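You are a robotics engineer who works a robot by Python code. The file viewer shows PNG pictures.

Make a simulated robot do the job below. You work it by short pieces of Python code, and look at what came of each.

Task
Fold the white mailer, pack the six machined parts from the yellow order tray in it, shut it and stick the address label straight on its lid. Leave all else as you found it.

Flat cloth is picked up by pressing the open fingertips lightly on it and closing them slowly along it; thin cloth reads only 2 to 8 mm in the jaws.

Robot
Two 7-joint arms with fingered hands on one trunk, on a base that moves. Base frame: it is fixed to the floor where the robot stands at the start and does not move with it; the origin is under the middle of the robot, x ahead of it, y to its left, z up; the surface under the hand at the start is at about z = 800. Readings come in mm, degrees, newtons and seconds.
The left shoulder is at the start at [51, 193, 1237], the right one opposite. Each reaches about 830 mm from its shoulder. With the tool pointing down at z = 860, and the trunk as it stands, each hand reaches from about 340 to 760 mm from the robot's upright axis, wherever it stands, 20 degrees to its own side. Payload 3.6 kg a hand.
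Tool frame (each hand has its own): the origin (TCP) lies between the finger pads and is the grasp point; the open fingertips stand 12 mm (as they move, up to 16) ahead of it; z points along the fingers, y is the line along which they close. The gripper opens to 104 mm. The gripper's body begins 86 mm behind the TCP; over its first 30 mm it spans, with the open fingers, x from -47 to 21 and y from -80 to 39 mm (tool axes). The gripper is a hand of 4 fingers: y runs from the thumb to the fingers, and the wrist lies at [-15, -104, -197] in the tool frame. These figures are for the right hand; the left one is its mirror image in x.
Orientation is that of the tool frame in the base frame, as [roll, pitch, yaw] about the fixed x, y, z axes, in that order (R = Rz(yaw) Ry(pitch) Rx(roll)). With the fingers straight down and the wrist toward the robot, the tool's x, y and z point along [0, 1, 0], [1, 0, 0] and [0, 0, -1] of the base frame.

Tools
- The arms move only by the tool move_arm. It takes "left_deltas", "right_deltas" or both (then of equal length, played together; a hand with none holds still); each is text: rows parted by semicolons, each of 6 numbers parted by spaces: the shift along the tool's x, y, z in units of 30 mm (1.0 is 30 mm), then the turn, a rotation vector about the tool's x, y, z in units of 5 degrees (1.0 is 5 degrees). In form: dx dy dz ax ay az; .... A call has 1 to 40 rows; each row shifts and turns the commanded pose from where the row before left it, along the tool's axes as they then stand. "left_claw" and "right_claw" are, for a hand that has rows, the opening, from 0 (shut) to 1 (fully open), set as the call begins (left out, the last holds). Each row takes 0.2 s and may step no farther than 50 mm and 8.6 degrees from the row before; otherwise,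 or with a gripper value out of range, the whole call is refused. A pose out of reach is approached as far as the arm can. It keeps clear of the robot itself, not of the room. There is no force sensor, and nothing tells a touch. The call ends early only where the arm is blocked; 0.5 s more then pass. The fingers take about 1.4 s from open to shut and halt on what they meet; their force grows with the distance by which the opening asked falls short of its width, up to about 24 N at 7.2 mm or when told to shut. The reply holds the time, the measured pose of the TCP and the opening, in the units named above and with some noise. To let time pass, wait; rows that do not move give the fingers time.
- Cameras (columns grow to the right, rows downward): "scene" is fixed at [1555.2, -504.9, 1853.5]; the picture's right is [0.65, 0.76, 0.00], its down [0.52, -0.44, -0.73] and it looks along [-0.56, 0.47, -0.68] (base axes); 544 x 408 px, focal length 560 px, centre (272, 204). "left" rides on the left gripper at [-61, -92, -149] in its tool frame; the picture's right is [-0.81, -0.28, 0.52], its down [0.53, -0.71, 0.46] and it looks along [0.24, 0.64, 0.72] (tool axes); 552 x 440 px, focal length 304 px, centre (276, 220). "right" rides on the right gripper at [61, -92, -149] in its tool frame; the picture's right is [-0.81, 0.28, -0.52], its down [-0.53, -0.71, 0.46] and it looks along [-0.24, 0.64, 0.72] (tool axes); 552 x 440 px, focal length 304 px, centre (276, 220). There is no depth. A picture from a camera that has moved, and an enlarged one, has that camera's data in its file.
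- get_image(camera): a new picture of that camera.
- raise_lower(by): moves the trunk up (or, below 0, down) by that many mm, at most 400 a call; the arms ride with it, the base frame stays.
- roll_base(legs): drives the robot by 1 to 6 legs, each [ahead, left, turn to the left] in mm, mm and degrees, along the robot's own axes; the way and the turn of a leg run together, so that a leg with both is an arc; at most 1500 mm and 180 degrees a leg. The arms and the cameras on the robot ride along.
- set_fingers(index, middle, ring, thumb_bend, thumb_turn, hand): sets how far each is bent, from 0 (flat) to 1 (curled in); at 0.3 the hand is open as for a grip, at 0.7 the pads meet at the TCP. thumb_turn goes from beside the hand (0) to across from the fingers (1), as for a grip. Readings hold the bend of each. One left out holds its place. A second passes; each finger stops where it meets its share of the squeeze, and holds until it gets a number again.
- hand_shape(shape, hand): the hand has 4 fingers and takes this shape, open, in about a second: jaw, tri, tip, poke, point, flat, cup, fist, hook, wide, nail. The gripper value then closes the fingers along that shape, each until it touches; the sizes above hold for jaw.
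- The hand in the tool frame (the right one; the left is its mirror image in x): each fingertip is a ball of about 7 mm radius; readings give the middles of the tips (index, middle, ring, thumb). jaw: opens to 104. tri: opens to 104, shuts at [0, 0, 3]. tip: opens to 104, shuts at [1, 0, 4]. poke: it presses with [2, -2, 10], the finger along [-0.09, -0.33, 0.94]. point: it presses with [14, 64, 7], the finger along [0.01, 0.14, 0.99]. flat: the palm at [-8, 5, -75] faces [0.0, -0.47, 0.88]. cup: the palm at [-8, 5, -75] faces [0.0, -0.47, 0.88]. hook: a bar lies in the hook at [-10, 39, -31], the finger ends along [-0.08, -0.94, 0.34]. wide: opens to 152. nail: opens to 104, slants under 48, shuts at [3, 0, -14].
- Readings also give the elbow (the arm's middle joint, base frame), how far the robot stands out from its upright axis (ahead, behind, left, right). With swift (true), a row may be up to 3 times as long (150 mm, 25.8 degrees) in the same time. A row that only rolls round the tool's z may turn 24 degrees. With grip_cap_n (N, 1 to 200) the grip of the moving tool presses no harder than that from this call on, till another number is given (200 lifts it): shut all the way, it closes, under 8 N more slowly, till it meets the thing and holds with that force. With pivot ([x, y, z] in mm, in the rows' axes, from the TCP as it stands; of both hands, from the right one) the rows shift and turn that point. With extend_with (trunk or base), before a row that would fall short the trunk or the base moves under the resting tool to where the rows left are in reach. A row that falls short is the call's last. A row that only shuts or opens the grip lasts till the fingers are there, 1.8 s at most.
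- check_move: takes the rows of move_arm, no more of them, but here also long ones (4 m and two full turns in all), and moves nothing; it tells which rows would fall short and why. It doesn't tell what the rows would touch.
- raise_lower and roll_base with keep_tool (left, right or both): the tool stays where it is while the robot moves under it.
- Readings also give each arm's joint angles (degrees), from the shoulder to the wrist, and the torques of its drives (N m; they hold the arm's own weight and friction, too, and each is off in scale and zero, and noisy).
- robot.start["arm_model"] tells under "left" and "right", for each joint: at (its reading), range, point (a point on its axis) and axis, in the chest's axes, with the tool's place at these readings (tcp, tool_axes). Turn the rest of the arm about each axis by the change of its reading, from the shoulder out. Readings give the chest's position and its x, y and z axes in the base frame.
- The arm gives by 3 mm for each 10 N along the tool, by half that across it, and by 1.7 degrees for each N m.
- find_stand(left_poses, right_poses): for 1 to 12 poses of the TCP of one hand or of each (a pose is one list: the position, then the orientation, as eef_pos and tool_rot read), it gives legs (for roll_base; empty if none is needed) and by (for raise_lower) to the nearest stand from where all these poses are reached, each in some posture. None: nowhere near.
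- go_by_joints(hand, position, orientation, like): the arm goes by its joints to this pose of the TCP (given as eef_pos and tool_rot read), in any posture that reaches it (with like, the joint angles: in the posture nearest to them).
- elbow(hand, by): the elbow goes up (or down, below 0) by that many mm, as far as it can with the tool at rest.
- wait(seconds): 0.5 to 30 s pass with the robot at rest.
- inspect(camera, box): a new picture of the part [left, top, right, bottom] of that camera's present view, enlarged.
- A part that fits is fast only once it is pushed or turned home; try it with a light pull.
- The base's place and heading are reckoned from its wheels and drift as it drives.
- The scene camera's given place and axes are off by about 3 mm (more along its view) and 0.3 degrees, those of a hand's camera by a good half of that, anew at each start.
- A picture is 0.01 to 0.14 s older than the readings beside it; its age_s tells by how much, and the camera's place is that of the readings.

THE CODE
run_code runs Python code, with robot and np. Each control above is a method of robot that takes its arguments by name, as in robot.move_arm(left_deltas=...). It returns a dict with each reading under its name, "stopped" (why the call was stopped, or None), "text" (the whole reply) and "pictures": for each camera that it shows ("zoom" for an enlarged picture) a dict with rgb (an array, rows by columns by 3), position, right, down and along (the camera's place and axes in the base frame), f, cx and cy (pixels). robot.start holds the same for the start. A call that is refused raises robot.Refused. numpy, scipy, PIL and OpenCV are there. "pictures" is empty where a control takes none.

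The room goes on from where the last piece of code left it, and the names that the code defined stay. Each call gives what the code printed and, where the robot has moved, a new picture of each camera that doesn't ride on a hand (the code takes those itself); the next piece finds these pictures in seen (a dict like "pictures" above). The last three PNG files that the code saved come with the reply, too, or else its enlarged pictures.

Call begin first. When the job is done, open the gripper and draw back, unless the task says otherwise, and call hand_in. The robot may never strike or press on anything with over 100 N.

Request:
begin()

```text
The code runs in /workdir/runs/start0.
time: 0.0
left_eef_pos: [360.6, 309.1, 1011.9]
left_tool_rot: [-179.9, -0.1, 90.0]
left_grip_width: 103.6
left_shape: jaw
left_bend: [0.3, 0.3, 0.3, 0.3, 0.97]
left_fingertips: [[-6.1, 58.2, 2.8], [11.0, 58.6, 3.9], [27.7, 60.0, 0.5], [0.4, -58.9, 2.6]]
left_joint angles: [15.4, 45.1, 23.2, 143.3, 49.1, -99.4, 24.0]
left_joint torques: [5.64, 8.56, 3.68, 3.15, -0.28, 0.67, -0.02]
left_elbow: [56.9, 422.9, 1023.6]
right_eef_pos: [494.9, -38.7, 995.4]
right_tool_rot: [180.0, 0.0, 90.0]
right_grip_width: 103.6
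right_shape: jaw
right_bend: [0.3, 0.3, 0.3, 0.3, 0.97]
right_fingertips: [[5.8, 58.2, 3.0], [-11.3, 59.5, 3.7], [-27.3, 59.1, 0.7], [0.7, -59.4, 2.5]]
right_joint angles: [59.5, 11.3, -37.7, 115.5, 10.3, -109.3, 41.5]
right_joint torques: [10.83, -1.29, 3.46, 2.9, -0.43, 0.67, 0.04]
right_elbow: [262.4, -236.6, 1006.8]
trunk travel left (down, up): [-465.0, 72.0]
robot x, y, heading: [-0.6, -0.2, 0.0]
stands out: [572.0, 260.0, 499.0, 303.0]
chest position: [34.2, -0.0, 1243.5]
chest axes: [[0.932, 0.0, -0.3624], [0.0, 1.0, 0.0], [0.3624, 0.0, 0.932]]
at 0 s; pictures: scene
```

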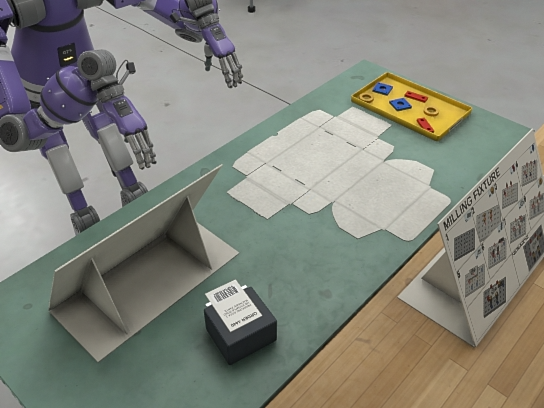

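```python
from PIL import Image
import json
print(robot.start.keys())
print(robot.start['arm_model'])
def save(p,name,scale=1):
    im=Image.fromarray(np.asarray(p['rgb']).astype(np.uint8))
    if scale!=1: im=im.resize((int(im.width*scale),int(im.height*scale)),Image.LANCZOS)
    im.save(name)
r=robot.inspect(camera='scene',box=[210,90,470,260]); 
print(r['pictures'].keys()); save(r['pictures']['zoom'],'z.png')
print({k:v for k,v in r['pictures']['zoom'].items() if k!='rgb'}, r['pictures']['zoom']['rgb'].shape)
r=robot.get_image(camera='left'); save(r['pictures']['left'],'l.png',2)
print({k:v for k,v in r['pictures']['left'].items() if k!='rgb'})
r=robot.get_image(camera='right'); save(r['pictures']['right'],'r.png',2)
print({k:v for k,v in r['pictures']['right'].items() if k!='rgb'})
```

```text
dict_keys(['stopped', 'text', 'time', 'left_eef_pos', 'left_tool_rot', 'left_grip_width', 'left_shape', 'left_bend', 'left_fingertips', 'left_joint angles', 'left_joint torques', 'left_elbow', 'right_eef_pos', 'right_tool_rot', 'right_grip_width', 'right_shape', 'right_bend', 'right_fingertips', 'right_joint angles', 'right_joint torques', 'right_elbow', 'trunk travel left (down, up)', 'robot x, y, heading', 'stands out', 'chest position', 'chest axes', 'pictures', 'arm_model'])
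{'left': {'at': [15.37, 45.12, 23.23, 143.27, 49.08, -99.39, 24.01], 'range': [[-66.0, 170.0], [-23.0, 147.0], [-147.0, 147.0], [2.0, 144.0], [-164.0, 164.0], [-115.0, 115.0], [-172.0, 172.0]], 'point': [[20.0, 124.6, 0.0], [20.0, 192.6, 0.0], [37.5, 258.9, -63.7], [102.0, 421.8, -197.3], [155.2, 403.7, -118.7], [220.9, 325.0, 48.2], [267.7, 325.0, 19.3]], 'axis': [[0.0, -1.0, 0.0], [0.9642, 0.0, 0.2651], [-0.1871, -0.7086, 0.6804], [0.5529, -0.6485, -0.5233], [-0.3357, 0.4014, -0.8522], [-0.2141, -0.9135, -0.346], [-0.8503, 0.0, 0.5263]], 'slides': [False, False, False, False, False, False, False], 'tcp': [389.8, 310.0, -97.8], 'tool_axes': [[-0.0001, 1.0, 0.0], [0.932, 0.0001, 0.3624], [0.3624, 0.0, -0.932]]}, 'right': {'at': [59.51, 11.26, -37.7, 115.47, 10.26, -109.26, 41.49], 'range': [[-66.0, 170.0], [-23.0, 147.0], [-147.0, 147.0], [2.0, 144.0], [-164.0, 164.0], [-115.0, 115.0], [-172.0, 172.0]], 'point': [[20.0, -124.6, 0.0], [20.0, -192.6, 0.0], [99.1, -210.9, -46.6], [298.4, -236.1, -137.1], [335.4, -176.0, -71.0], [353.4, -53.6, 80.7], [400.2, -53.6, 51.8]], 'axis': [[0.0, -1.0, 0.0], [-0.5073, 0.0, -0.8618], [0.8452, -0.1953, -0.4976], [0.177, -0.776, 0.6054], [0.0919, 0.6254, 0.7749], [0.3487, -0.7491, 0.5633], [0.8502, -0.0001, -0.5264]], 'slides': [False, False, False, False, False, False, False], 'tcp': [522.2, -38.6, -65.3], 'tool_axes': [[0.0001, 1.0, 0.0001], [0.9321, -0.0001, 0.3622], [0.3622, 0.0, -0.9321]]}}
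dict_keys(['zoom'])
{'position': array([1555.2, -504.9, 1853.5]), 'right': array([0.6459, 0.7635, 0.    ]), 'down': array([ 0.5223, -0.4418, -0.7294]), 'along': array([-0.5569,  0.4711, -0.6841]), 'f': 1172.7, 'cx': 129.7, 'cy': 264.7, 'age_s': 0.022} (408, 544, 3)
{'position': array([ 268.9,  247.3, 1162. ]), 'right': array([-0.2755, -0.8104, -0.5171]), 'down': array([-0.713 ,  0.533 , -0.4555]), 'along': array([ 0.6447,  0.2432, -0.7247]), 'f': 304.2, 'cx': 276.0, 'cy': 220.0, 'age_s': 0.044}
{'position': array([ 404.7,   23. , 1143.1]), 'right': array([ 0.2748, -0.811 ,  0.5164]), 'down': array([-0.7129, -0.5323, -0.4566]), 'along': array([ 0.6451, -0.2427, -0.7245]), 'f': 304.2, 'cx': 276.0, 'cy': 220.0, 'age_s': 0.025}
at 0 s; pictures: z.png, l.png, r.png
```

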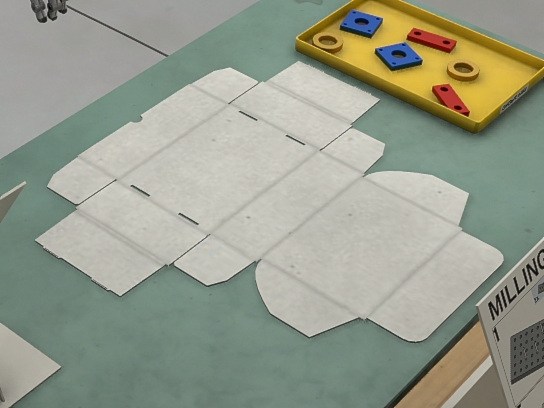

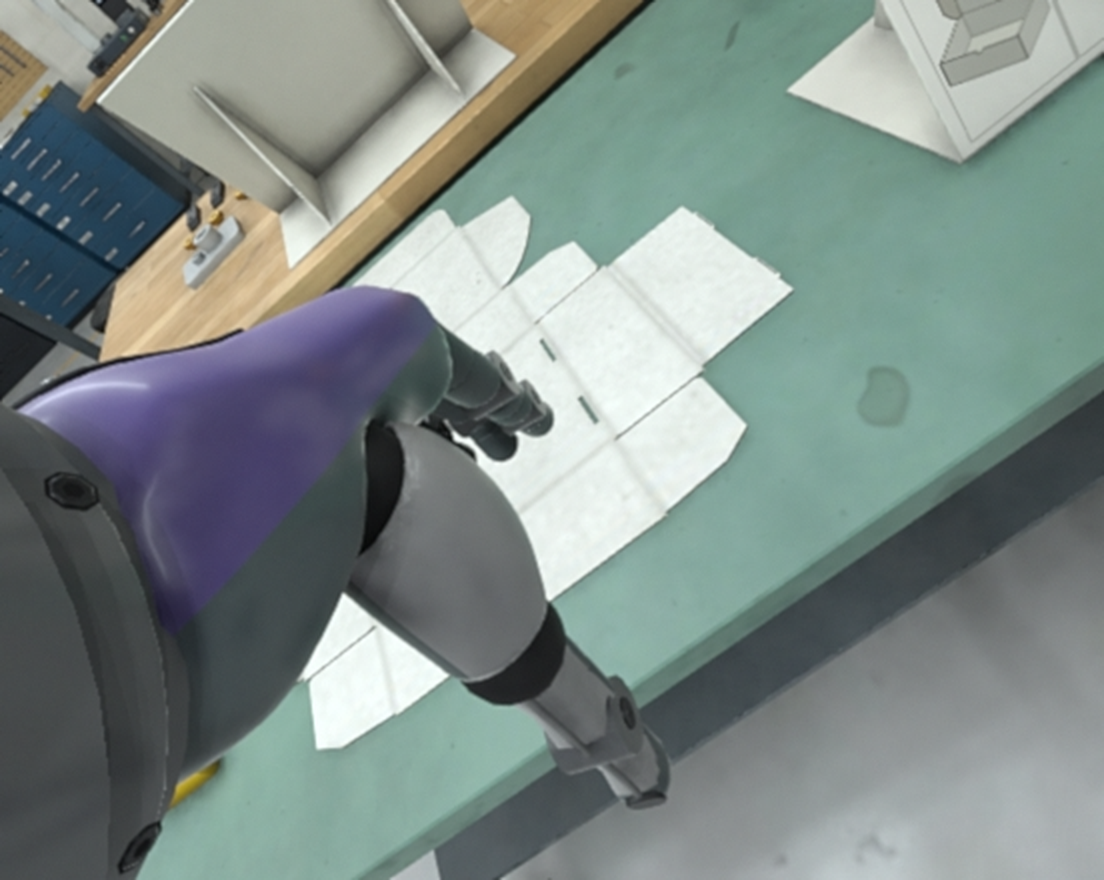

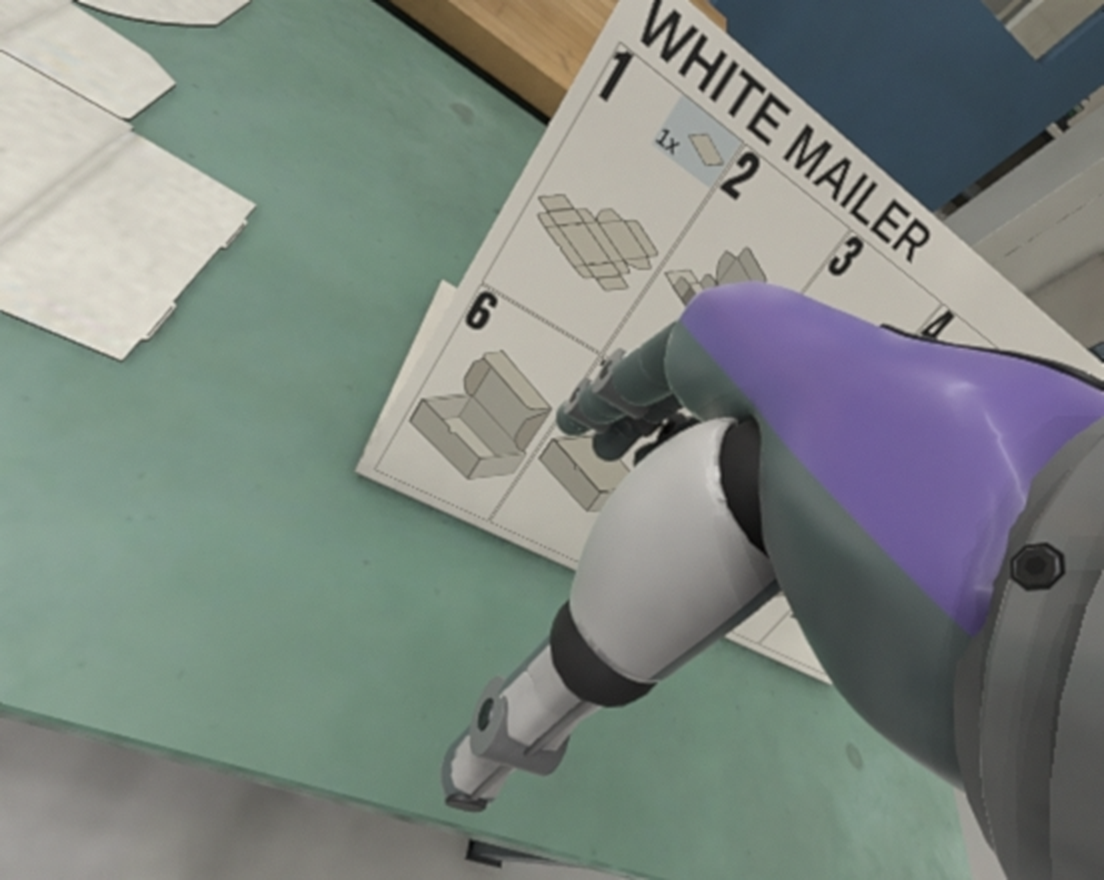

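```python
lib = r'''
import numpy as np, cv2
from PIL import Image, ImageDraw
from scipy.spatial.transform import Rotation as Rot, Slerp
np.set_printoptions(precision=2,suppress=True,linewidth=160)
S={}
def upd(r):
    for k,v in r.items():
        if k not in('pictures','text'): S[k]=v
    if r.get('stopped'): print('STOPPED:',r['stopped'])
    return r
def RM(rpy): return Rot.from_euler('xyz',rpy,degrees=True).as_matrix()
def RPY(R): return Rot.from_matrix(R).as_euler('xyz',degrees=True)
def Rx(a): return Rot.from_euler('x',a,degrees=True).as_matrix()
def Ry(a): return Rot.from_euler('y',a,degrees=True).as_matrix()
def Rz(a): return Rot.from_euler('z',a,degrees=True).as_matrix()
def pose(h): return np.array(S[h+'_eef_pos'],float), RM(S[h+'_tool_rot'])
def tips(h):
    p,R=pose(h); return p+np.array(S[h+'_fingertips'])@R.T
def save(p,name,scale=1):
    im=Image.fromarray(np.asarray(p['rgb']).astype(np.uint8))
    if scale!=1: im=im.resize((int(im.width*scale),int(im.height*scale)),Image.LANCZOS)
    im.save(name)
def ray(p,u,v):
    d=np.array(p['along'])+np.array(p['right'])*(u-p['cx'])/p['f']+np.array(p['down'])*(v-p['cy'])/p['f']
    return np.array(p['position'],float),d/np.linalg.norm(d)
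def bp(p,u,v,z=800):
    o,d=ray(p,u,v); return o+d*(z-o[2])/d[2]
def proj(p,X):
    d=np.asarray(X,float)-p['position']; w=d@p['along']
    return np.stack([p['cx']+p['f']*(d@p['right'])/w,p['cy']+p['f']*(d@p['down'])/w],-1)
def tri(obs):
    A=np.zeros((3,3));b=np.zeros(3)
    for p,u,v in obs:
        o,d=ray(p,u,v);M=np.eye(3)-np.outer(d,d);A+=M;b+=M@o
    X=np.linalg.solve(A,b)
    return X,[round(float(np.linalg.norm(np.cross(X-ray(p,u,v)[0],ray(p,u,v)[1]))),1) for p,u,v in obs]
def img(c):
    r=robot.get_image(camera=c); upd(r); return r['pictures'][c]
def zoom(c,box):
    r=robot.inspect(camera=c,box=[int(b) for b in box]); upd(r); return r['pictures']['zoom']
def rectify(p,x0,x1,y0,y1,z=800,s=2.0,grid=50):
    # top view: up=+x, left=+y
    W=int((y1-y0)*s);H=int((x1-x0)*s)
    jj,ii=np.meshgrid(np.arange(W)+.5,np.arange(H)+.5)
    X=np.stack([x1-ii/s,y1-jj/s,np.full(ii.shape,float(z))],-1)
    uv=proj(p,X).astype(np.float32)
    out=cv2.remap(np.asarray(p['rgb']).astype(np.uint8),uv[...,0]-.5,uv[...,1]-.5,cv2.INTER_CUBIC)
    im=Image.fromarray(out)
    if grid:
        d=ImageDraw.Draw(im,'RGBA')
        for x in range(int(np.ceil(x0/grid)*grid),int(x1)+1,grid):
            d.line([(0,(x1-x)*s),(W,(x1-x)*s)],fill=(255,0,0,70)); d.text((2,(x1-x)*s),str(x),fill=(255,0,0))
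        for y in range(int(np.ceil(y0/grid)*grid),int(y1)+1,grid):
            d.line([((y1-y)*s,0),((y1-y)*s,H)],fill=(0,0,255,70)); d.text(((y1-y)*s+2,2),str(y),fill=(0,0,255))
    return im
def interp(p0,R0,p1,R1,step=30,astep=7,n=None):
    rv=Rot.from_matrix(R0.T@R1).as_rotvec()
    if n is None: n=max(1,int(np.ceil(max(np.linalg.norm(p1-p0)/step,np.degrees(np.linalg.norm(rv))/astep))))
    return [(p0+(p1-p0)*k/n,R0@Rot.from_rotvec(rv*k/n).as_matrix()) for k in range(1,n+1)]
def rows_of(p0,R0,seq):
    out=[]
    for p,R in seq:
        d=R0.T@(p-p0)/30; a=np.degrees(Rot.from_matrix(R0.T@R).as_rotvec())/5
        out.append(' '.join('%.5f'%x for x in list(d)+list(a))); p0,R0=p,R
    return out
'''
open('lib.py','w').write(lib); exec(lib)
upd(robot.start)
p,R=pose('right')
print(robot.check_move(right_deltas='0 0 -2 0 0 0')['text'])
```

```text
every row is in reach
right fingertips at the last pose, as now bent (base frame): [[554.0, -33.0, 1051.0], [555.0, -50.0, 1050.0], [555.0, -67.0, 1054.0], [437.0, -39.0, 1052.0]]
at 0 s; pictures: scene
```

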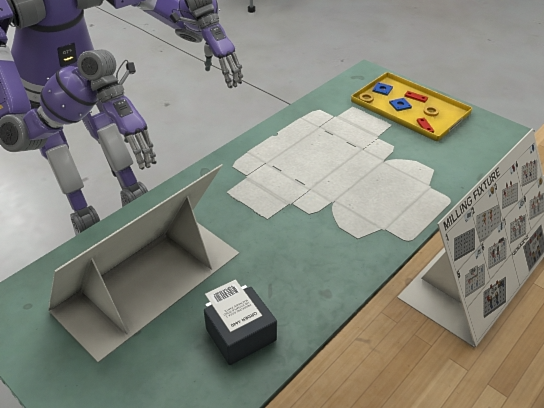

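```python
sc=img('scene')
rectify(sc,250,1300,-600,950,s=0.8,grid=100).save('a.png')
z=zoom('scene',[210,90,470,260])
rectify(z,300,950,50,850,s=1.5,grid=50).save('b.png')
z2=zoom('scene',[180,260,300,370]); save(z2,'c.png',2)
```

```text
at 0 s; pictures: a.png, b.png, c.png
```

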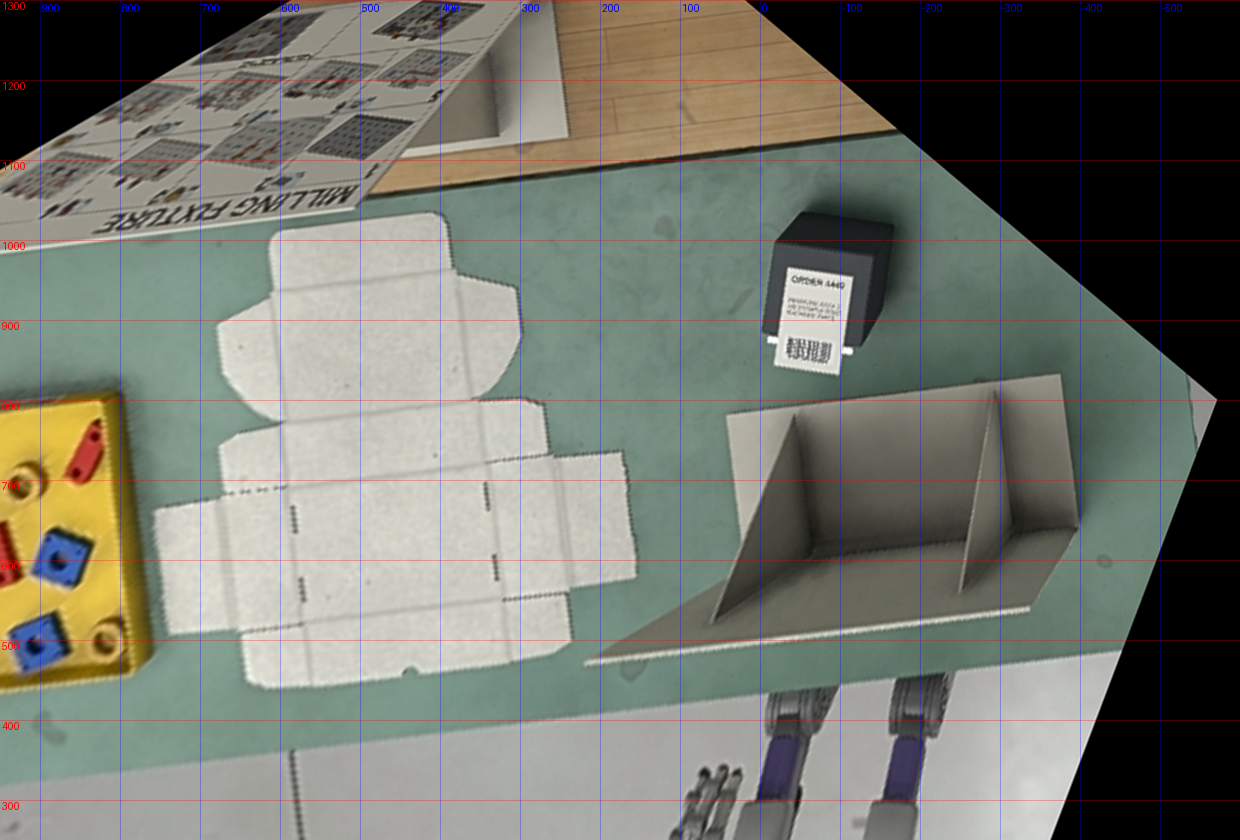

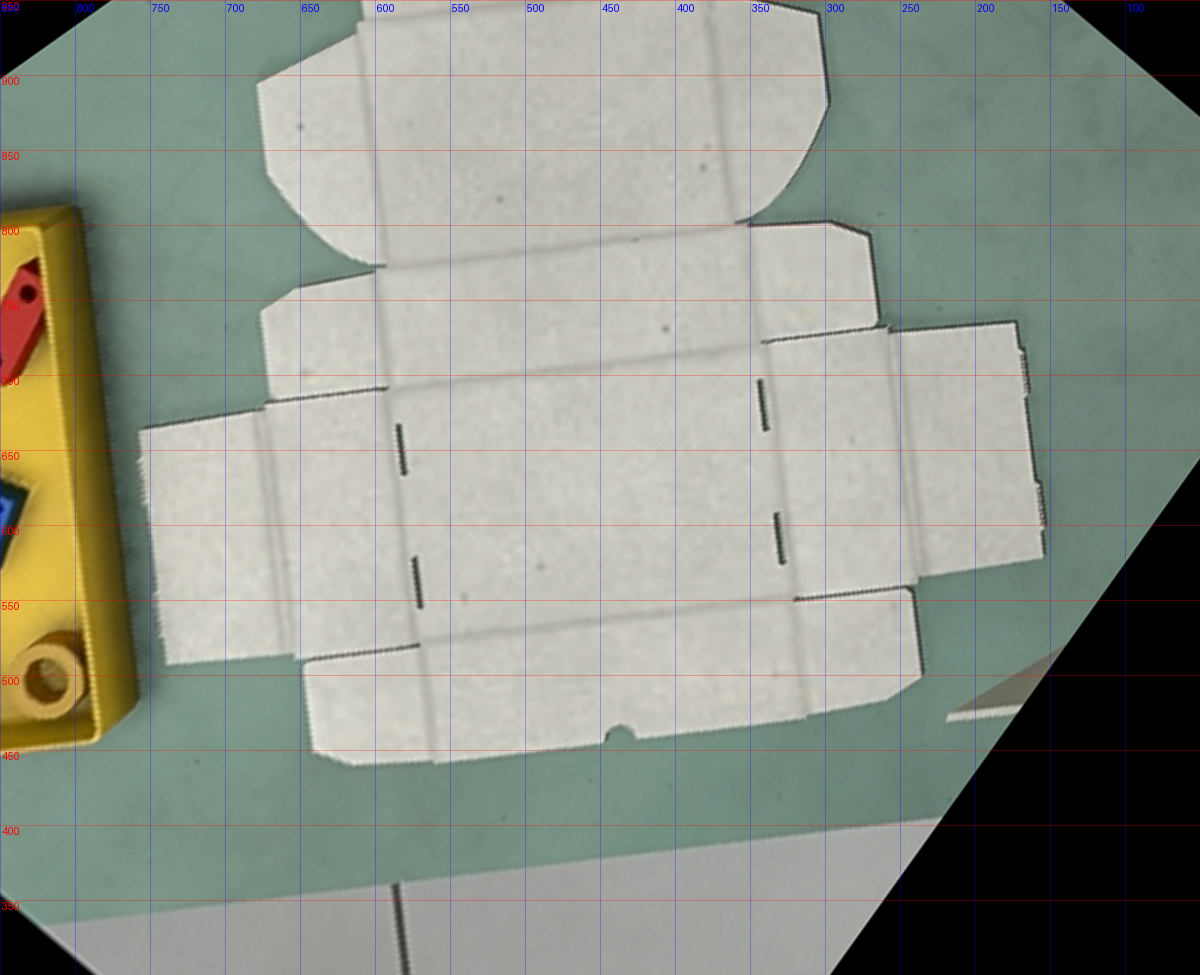

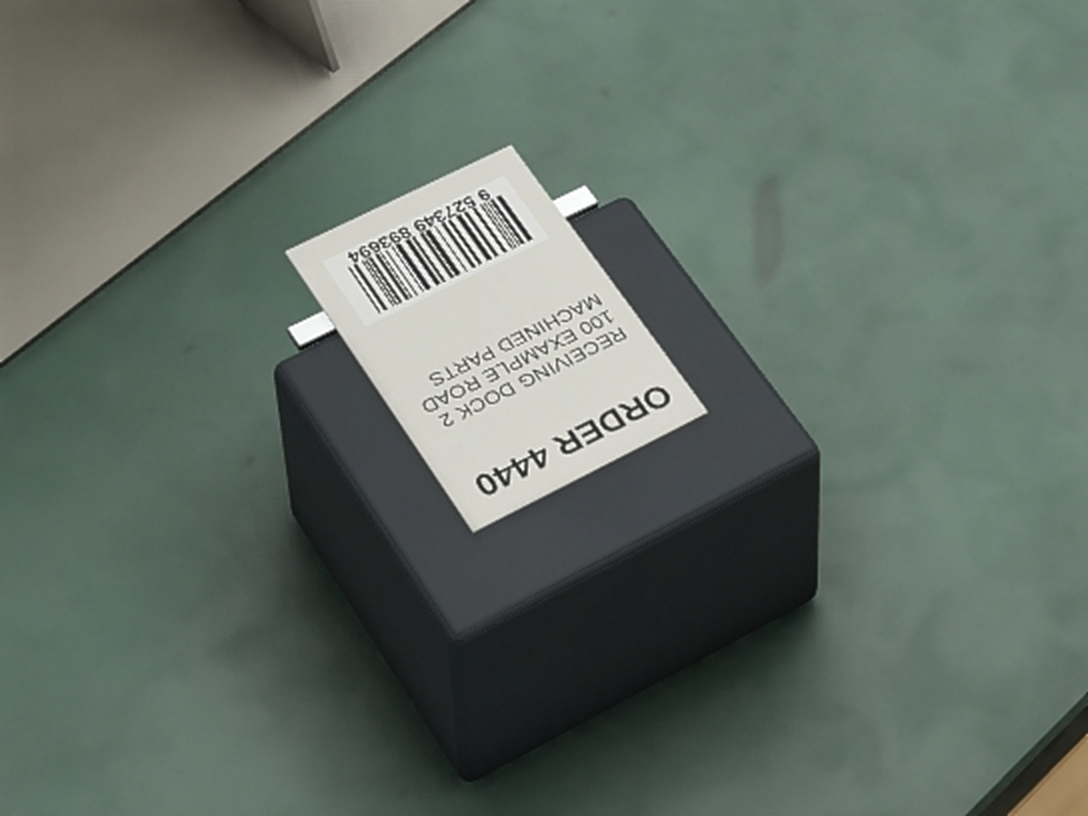

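```python
lib2 = r'''
CMD={}
def sync(h=None):
    for k in ([h] if h else ['left','right']): CMD[k]=pose(k)
def play(L=None,Rr=None,lc=None,rc=None,cap=None,verbose=True,**kw):
    """L,Rr: lists of (p,R) absolute, one per row"""
    n=max(len(L or []),len(Rr or []))
    seqs={}
    for h,s in (('left',L),('right',Rr)):
        if s: seqs[h]=list(s)+[s[-1]]*(n-len(s))
    r=None
    for i in range(0,n,40):
        a=dict(kw)
        for h,s in seqs.items():
            a[h+'_deltas']=';'.join(rows_of(*CMD[h],s[i:i+40]))
        if i==0:
            if lc is not None: a['left_claw']=float(lc)
            if rc is not None: a['right_claw']=float(rc)
            if cap is not None: a['grip_cap_n']=cap
        r=upd(robot.move_arm(**a)); S['text']=r['text']
        for h,s in seqs.items(): CMD[h]=s[i:i+40][-1]
        bad=bool(r.get('stopped')) or 'short' in r['text']
        if bad:
            print(r['text'][:400]); 
            for h in seqs: sync(h)
            break
    if verbose:
        for h,s in seqs.items():
            p,R=pose(h); pc,Rc=s[-1]
            print(h,'pos',p,'err',p-pc,'aerr',np.degrees(Rot.from_matrix(R@Rc.T).as_rotvec()),'w',S[h+'_grip_width'])
    return r
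def path(h,wps,step=30,astep=7):
    p0,R0=CMD[h]; seq=[]
    for w in wps:
        p1=np.array(w[0],float); R1=R0 if w[1] is None else w[1]
        seq+=interp(p0,R0,p1,R1,step,astep); p0,R0=p1,R1
    return seq
def go(h,p,R=None,step=30,astep=7,c=None,**kw):
    s=path(h,[(p,R)],step,astep)
    return play(L=s,lc=c,**kw) if h=='left' else play(Rr=s,rc=c,**kw)
def gow(h,wps,step=30,astep=7,c=None,**kw):
    s=path(h,wps,step,astep)
    return play(L=s,lc=c,**kw) if h=='left' else play(Rr=s,rc=c,**kw)
def chk(h,wps):
    p0,R0=CMD[h]; seq=[(np.array(w[0],float),w[1]) for w in wps]
    return robot.check_move(**{h+'_deltas':';'.join(rows_of(p0,R0,seq))})['text']
DOWN=RM([180,0,90])
'''
open('lib2.py','w').write(lib2); exec(lib2)
sync()
r=go('right',[400,-260,1060],Rz(-15)@Ry(-15)@DOWN)
print(r['text'])
save(img('right'),'r.png',2)
```

```text
time: 1.9
left_eef_pos: [360.7, 309.4, 1011.6]
left_tool_rot: [-179.9, -0.1, 90.0]
left_grip_width: 103.6
left_shape: jaw
left_bend: [0.3, 0.3, 0.3, 0.3, 0.97]
left_fingertips: [[-6.1, 58.2, 2.8], [11.0, 58.6, 3.9], [27.7, 60.0, 0.5], [0.4, -58.9, 2.6]]
left_joint angles: [15.3, 45.1, 23.2, 143.2, 49.0, -99.3, 24.0]
left_joint torques: [5.69, 8.82, 3.59, 3.02, -0.26, 0.64, -0.01]
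left_elbow: [56.9
right pos [ 432.  -191.1 1039.3] err [ 32.   68.9 -20.7] aerr [0.46 4.72 4.27] w 103.6
time: 1.9
left_eef_pos: [360.7, 309.4, 1011.6]
left_tool_rot: [-179.9, -0.1, 90.0]
left_grip_width: 103.6
left_shape: jaw
left_bend: [0.3, 0.3, 0.3, 0.3, 0.97]
left_fingertips: [[-6.1, 58.2, 2.8], [11.0, 58.6, 3.9], [27.7, 60.0, 0.5], [0.4, -58.9, 2.6]]
left_joint angles: [15.3, 45.1, 23.2, 143.2, 49.0, -99.3, 24.0]
left_joint torques: [5.69, 8.82, 3.59, 3.02, -0.26, 0.64, -0.01]
left_elbow: [56.9, 422.9, 1023.6]
right_eef_pos: [432.0, -191.1, 1039.3]
right_tool_rot: [169.7, 0.6, 79.3]
right_grip_width: 103.6
right_shape: jaw
right_bend: [0.3, 0.3, 0.3, 0.3, 0.97]
right_fingertips: [[5.8, 58.2, 3.0], [-11.3, 59.5, 3.7], [-27.3, 59.1, 0.7], [0.7, -59.4, 2.5]]
right_joint angles: [46.0, 31.4, -19.3, 143.7, 13.7, -114.6, 42.7]
right_joint torques: [8.31, 4.07, 3.2, 1.62, -0.51, 0.61, 0.08]
right_elbow: [188.2, -349.3, 1002.0]
right hand out of reach, approached as far as the arm can: row 7 (row 7: joint 4, 6 at its end (1 is at the shoulder); short by 19.0 mm and 2.0 degrees)
right joints allow a turn about the tool's z of: [0.0, -260.0]
trunk travel left (down, up): [-465.0, 72.0]
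robot x, y, heading: [-0.6, -0.2, 0.0]
stands out: [502.0, 260.0, 499.0, 418.0]
chest position: [34.2, 0.3, 1243.7]
chest axes: [[0.9322, -0.0001, -0.3619], [0.0, 1.0, -0.0002], [0.3619, 0.0002, 0.9322]]
at 2 s; pictures: scene, r.png
```

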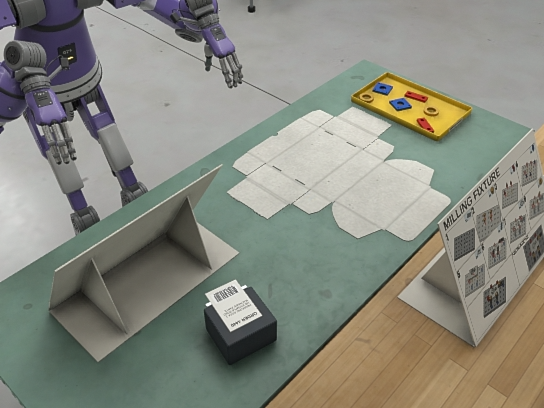

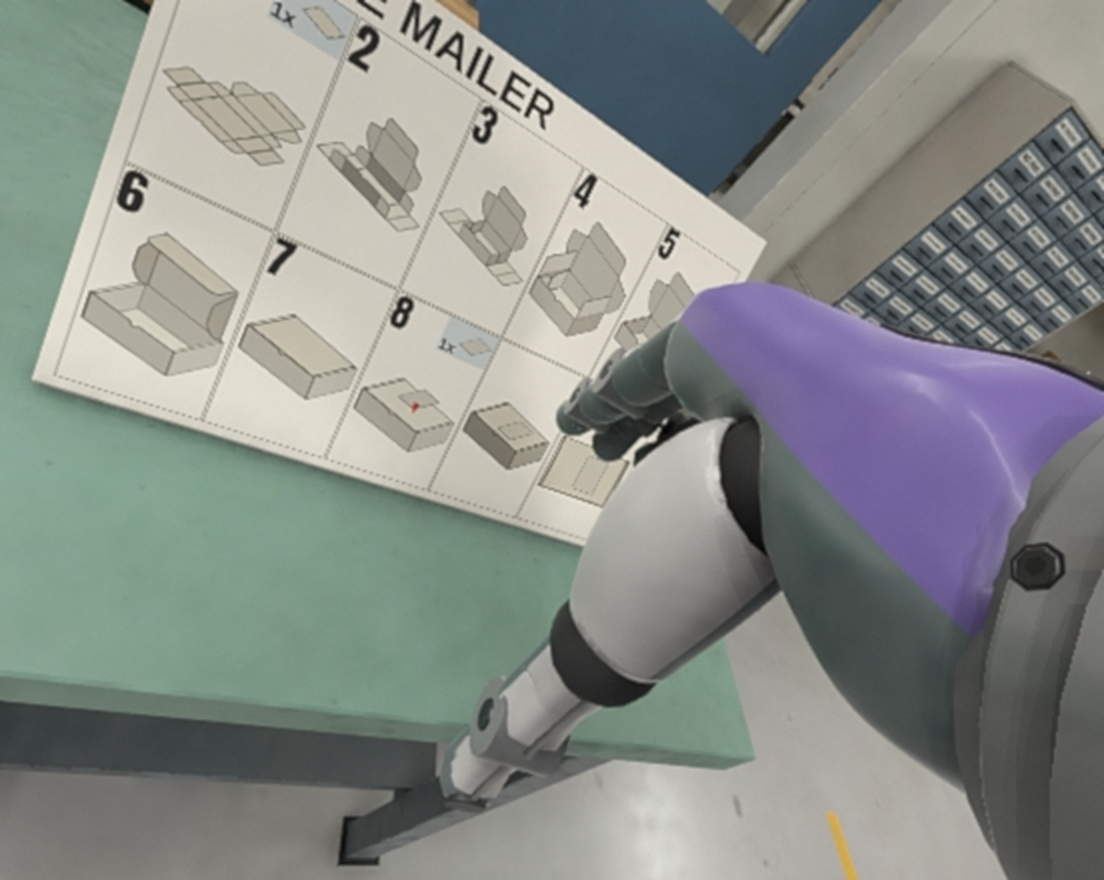

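```python
save(zoom('right',[140,40,290,160]),'a.png',2)
save(zoom('right',[230,80,380,200]),'b.png',2)
save(zoom('right',[20,95,200,225]),'c.png',2)
```

```text
at 2 s; pictures: a.png, b.png, c.png
```

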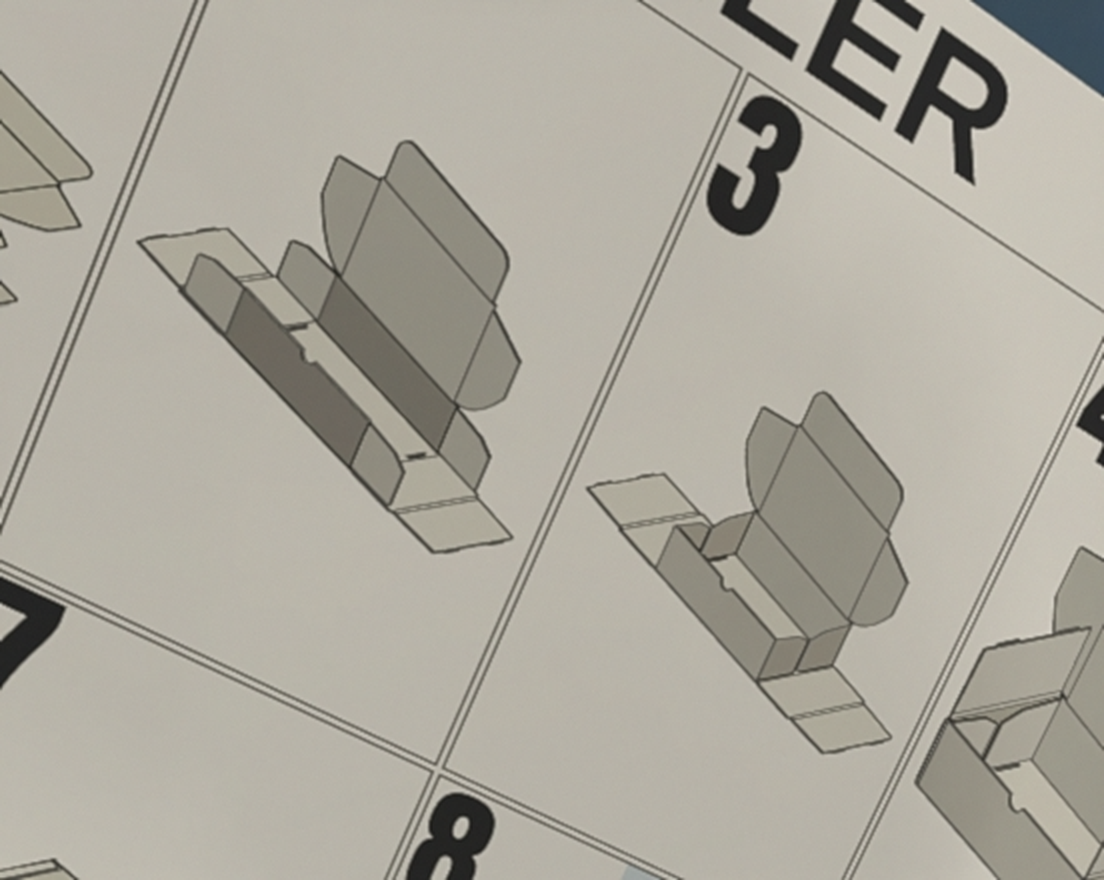

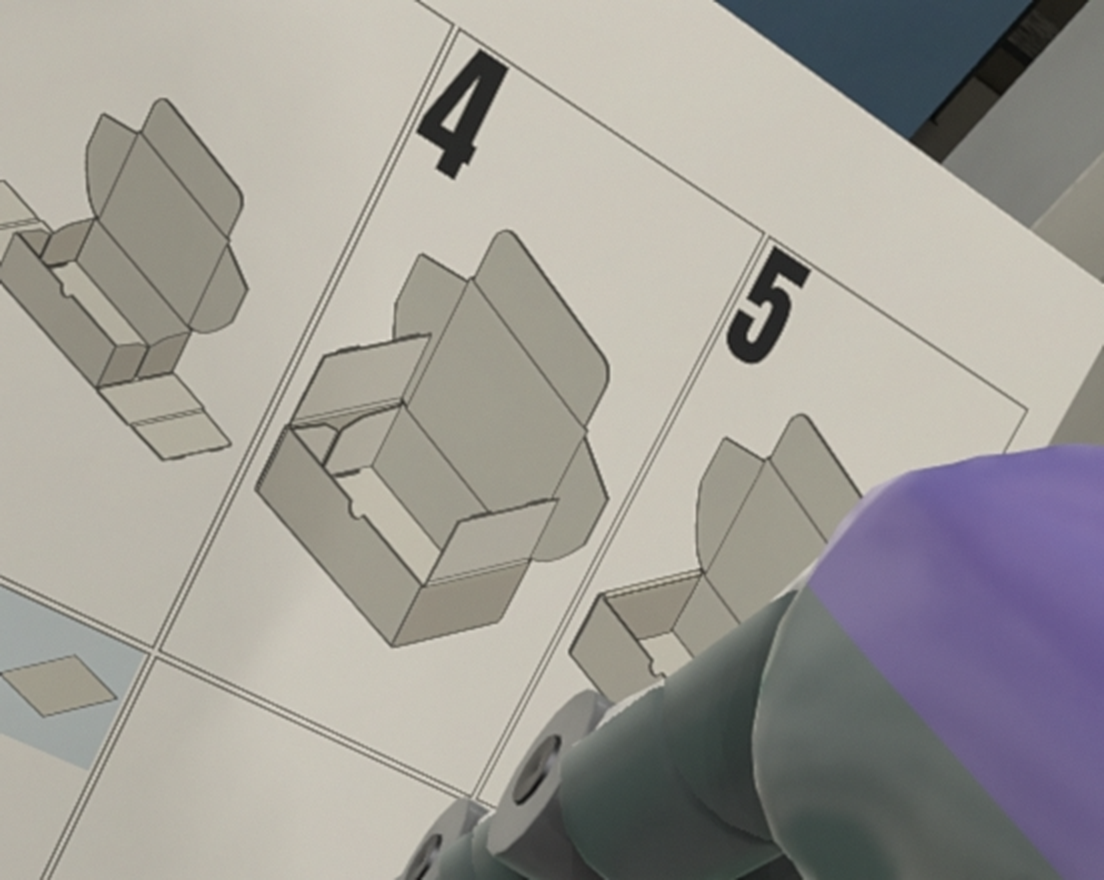

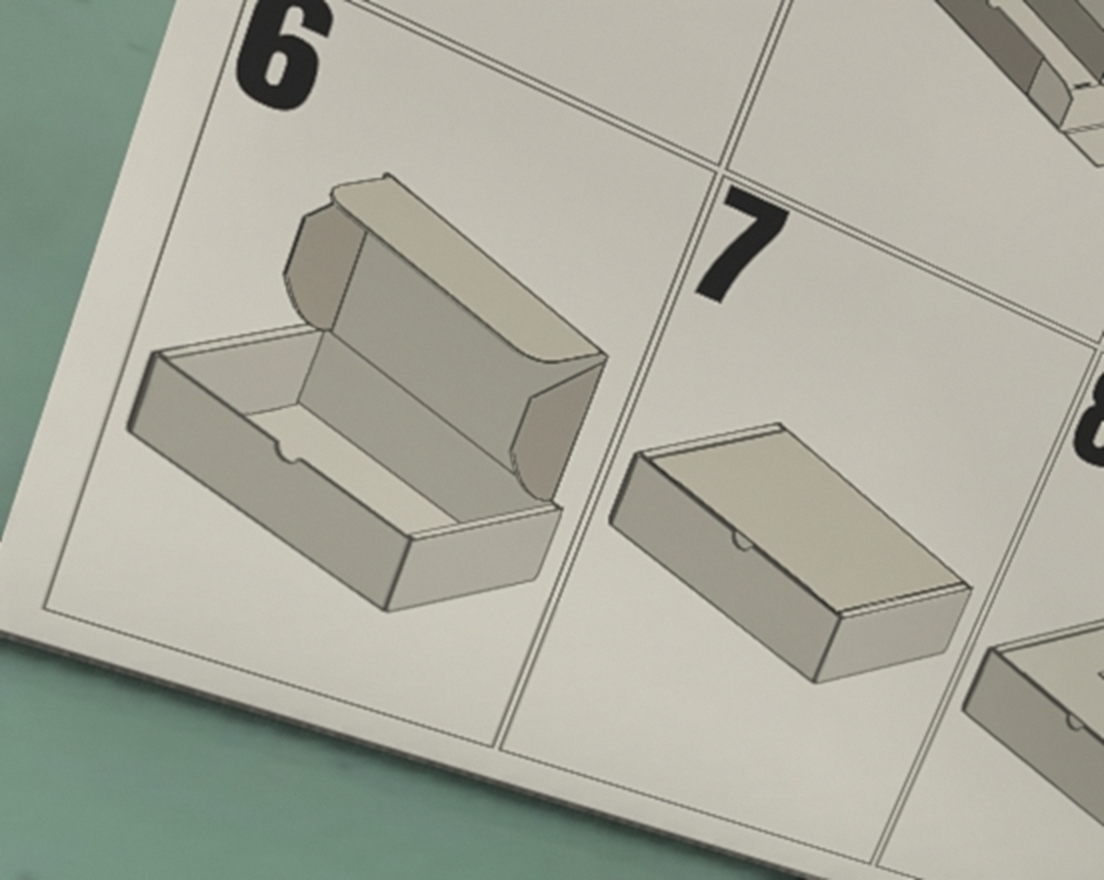

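```python
p,R=pose('right')
go('right',[450,-300,1010],Rz(-14)@R)
save(img('right'),'r.png',2)
save(zoom('right',[150,50,330,200]),'a.png',2)
save(zoom('right',[100,130,280,270]),'b.png',2)
```

```text
right pos [ 448.7 -303.8 1007.7] err [-1.3 -3.8 -2.3] aerr [ 0.01 -0.22  0.  ] w 103.7
at 3 s; pictures: scene, r.png, a.png, b.png
```

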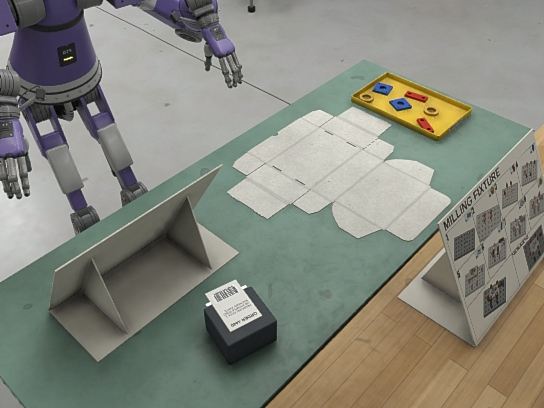

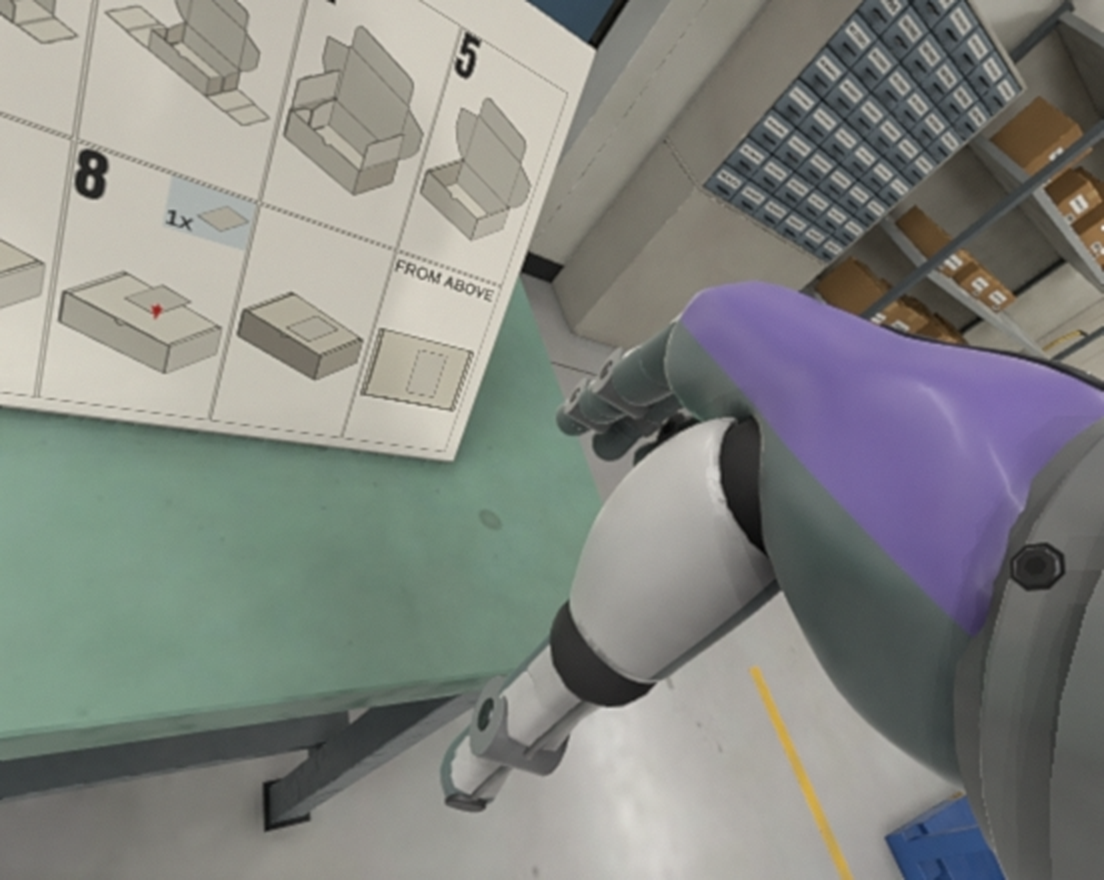

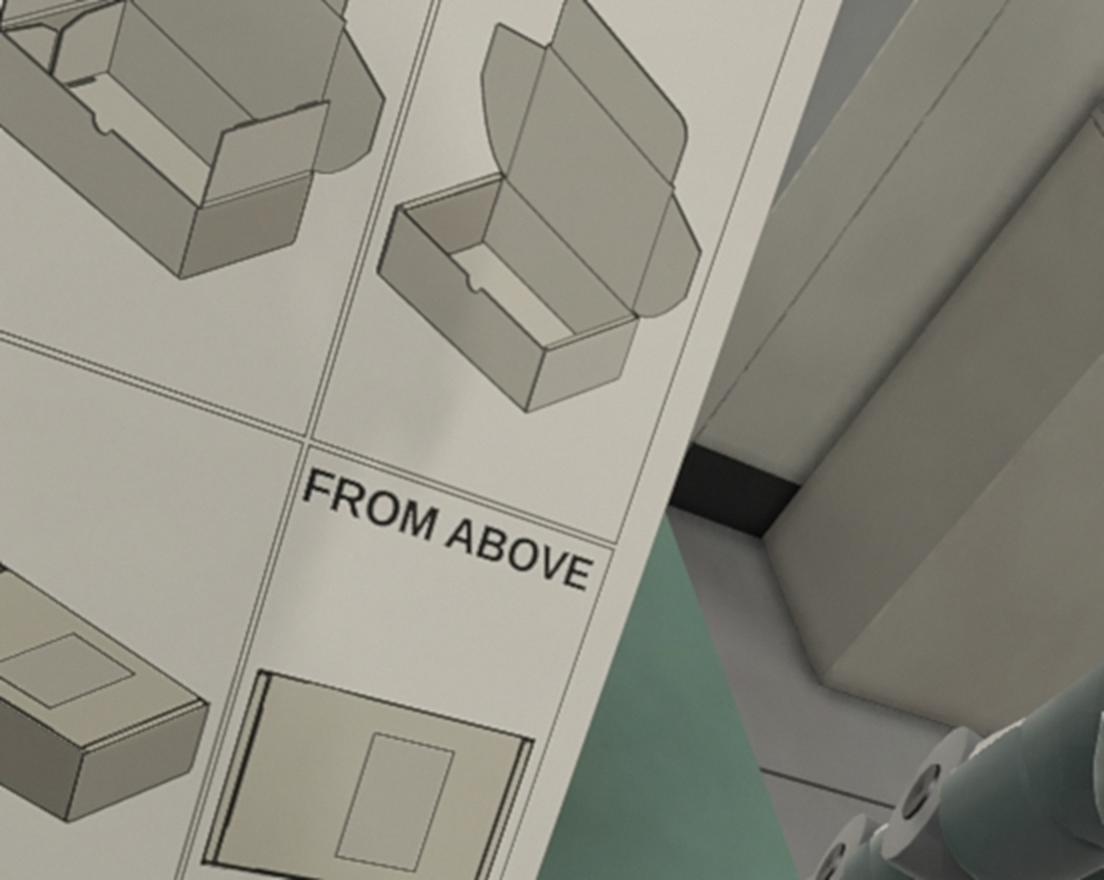

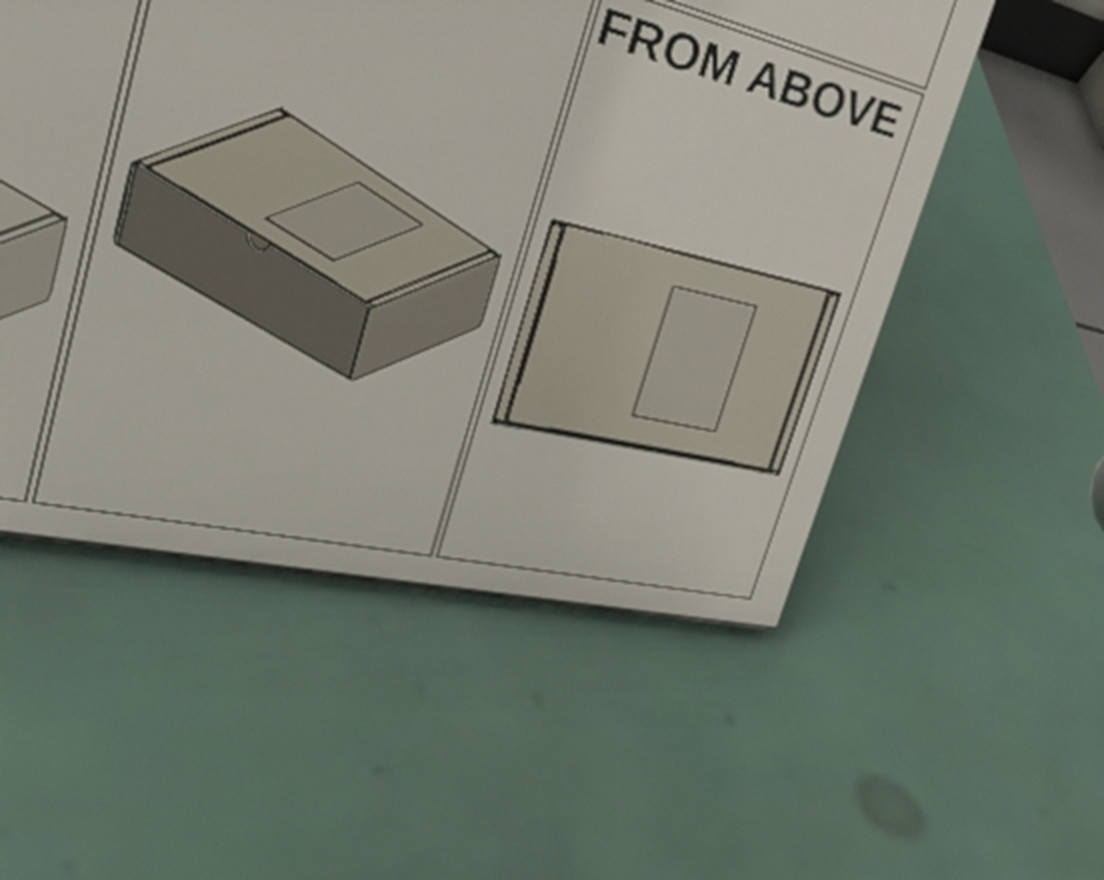

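```python
pl=zoom('right',[170,150,250,214]); save(pl,'label_panel.png',2)
go('right',[400,-280,1000],DOWN)
a=zoom('scene',[220,140,330,222]); save(a,'a.png',2)
b=zoom('scene',[320,150,460,255]); save(b,'b.png',2)
```

```text
right pos [ 398.1 -284.4 1000.6] err [-1.9 -4.4  0.6] aerr [ 0.4 -0.2  0.2] w 103.7
at 4 s; pictures: scene, label_panel.png, a.png, b.png
```

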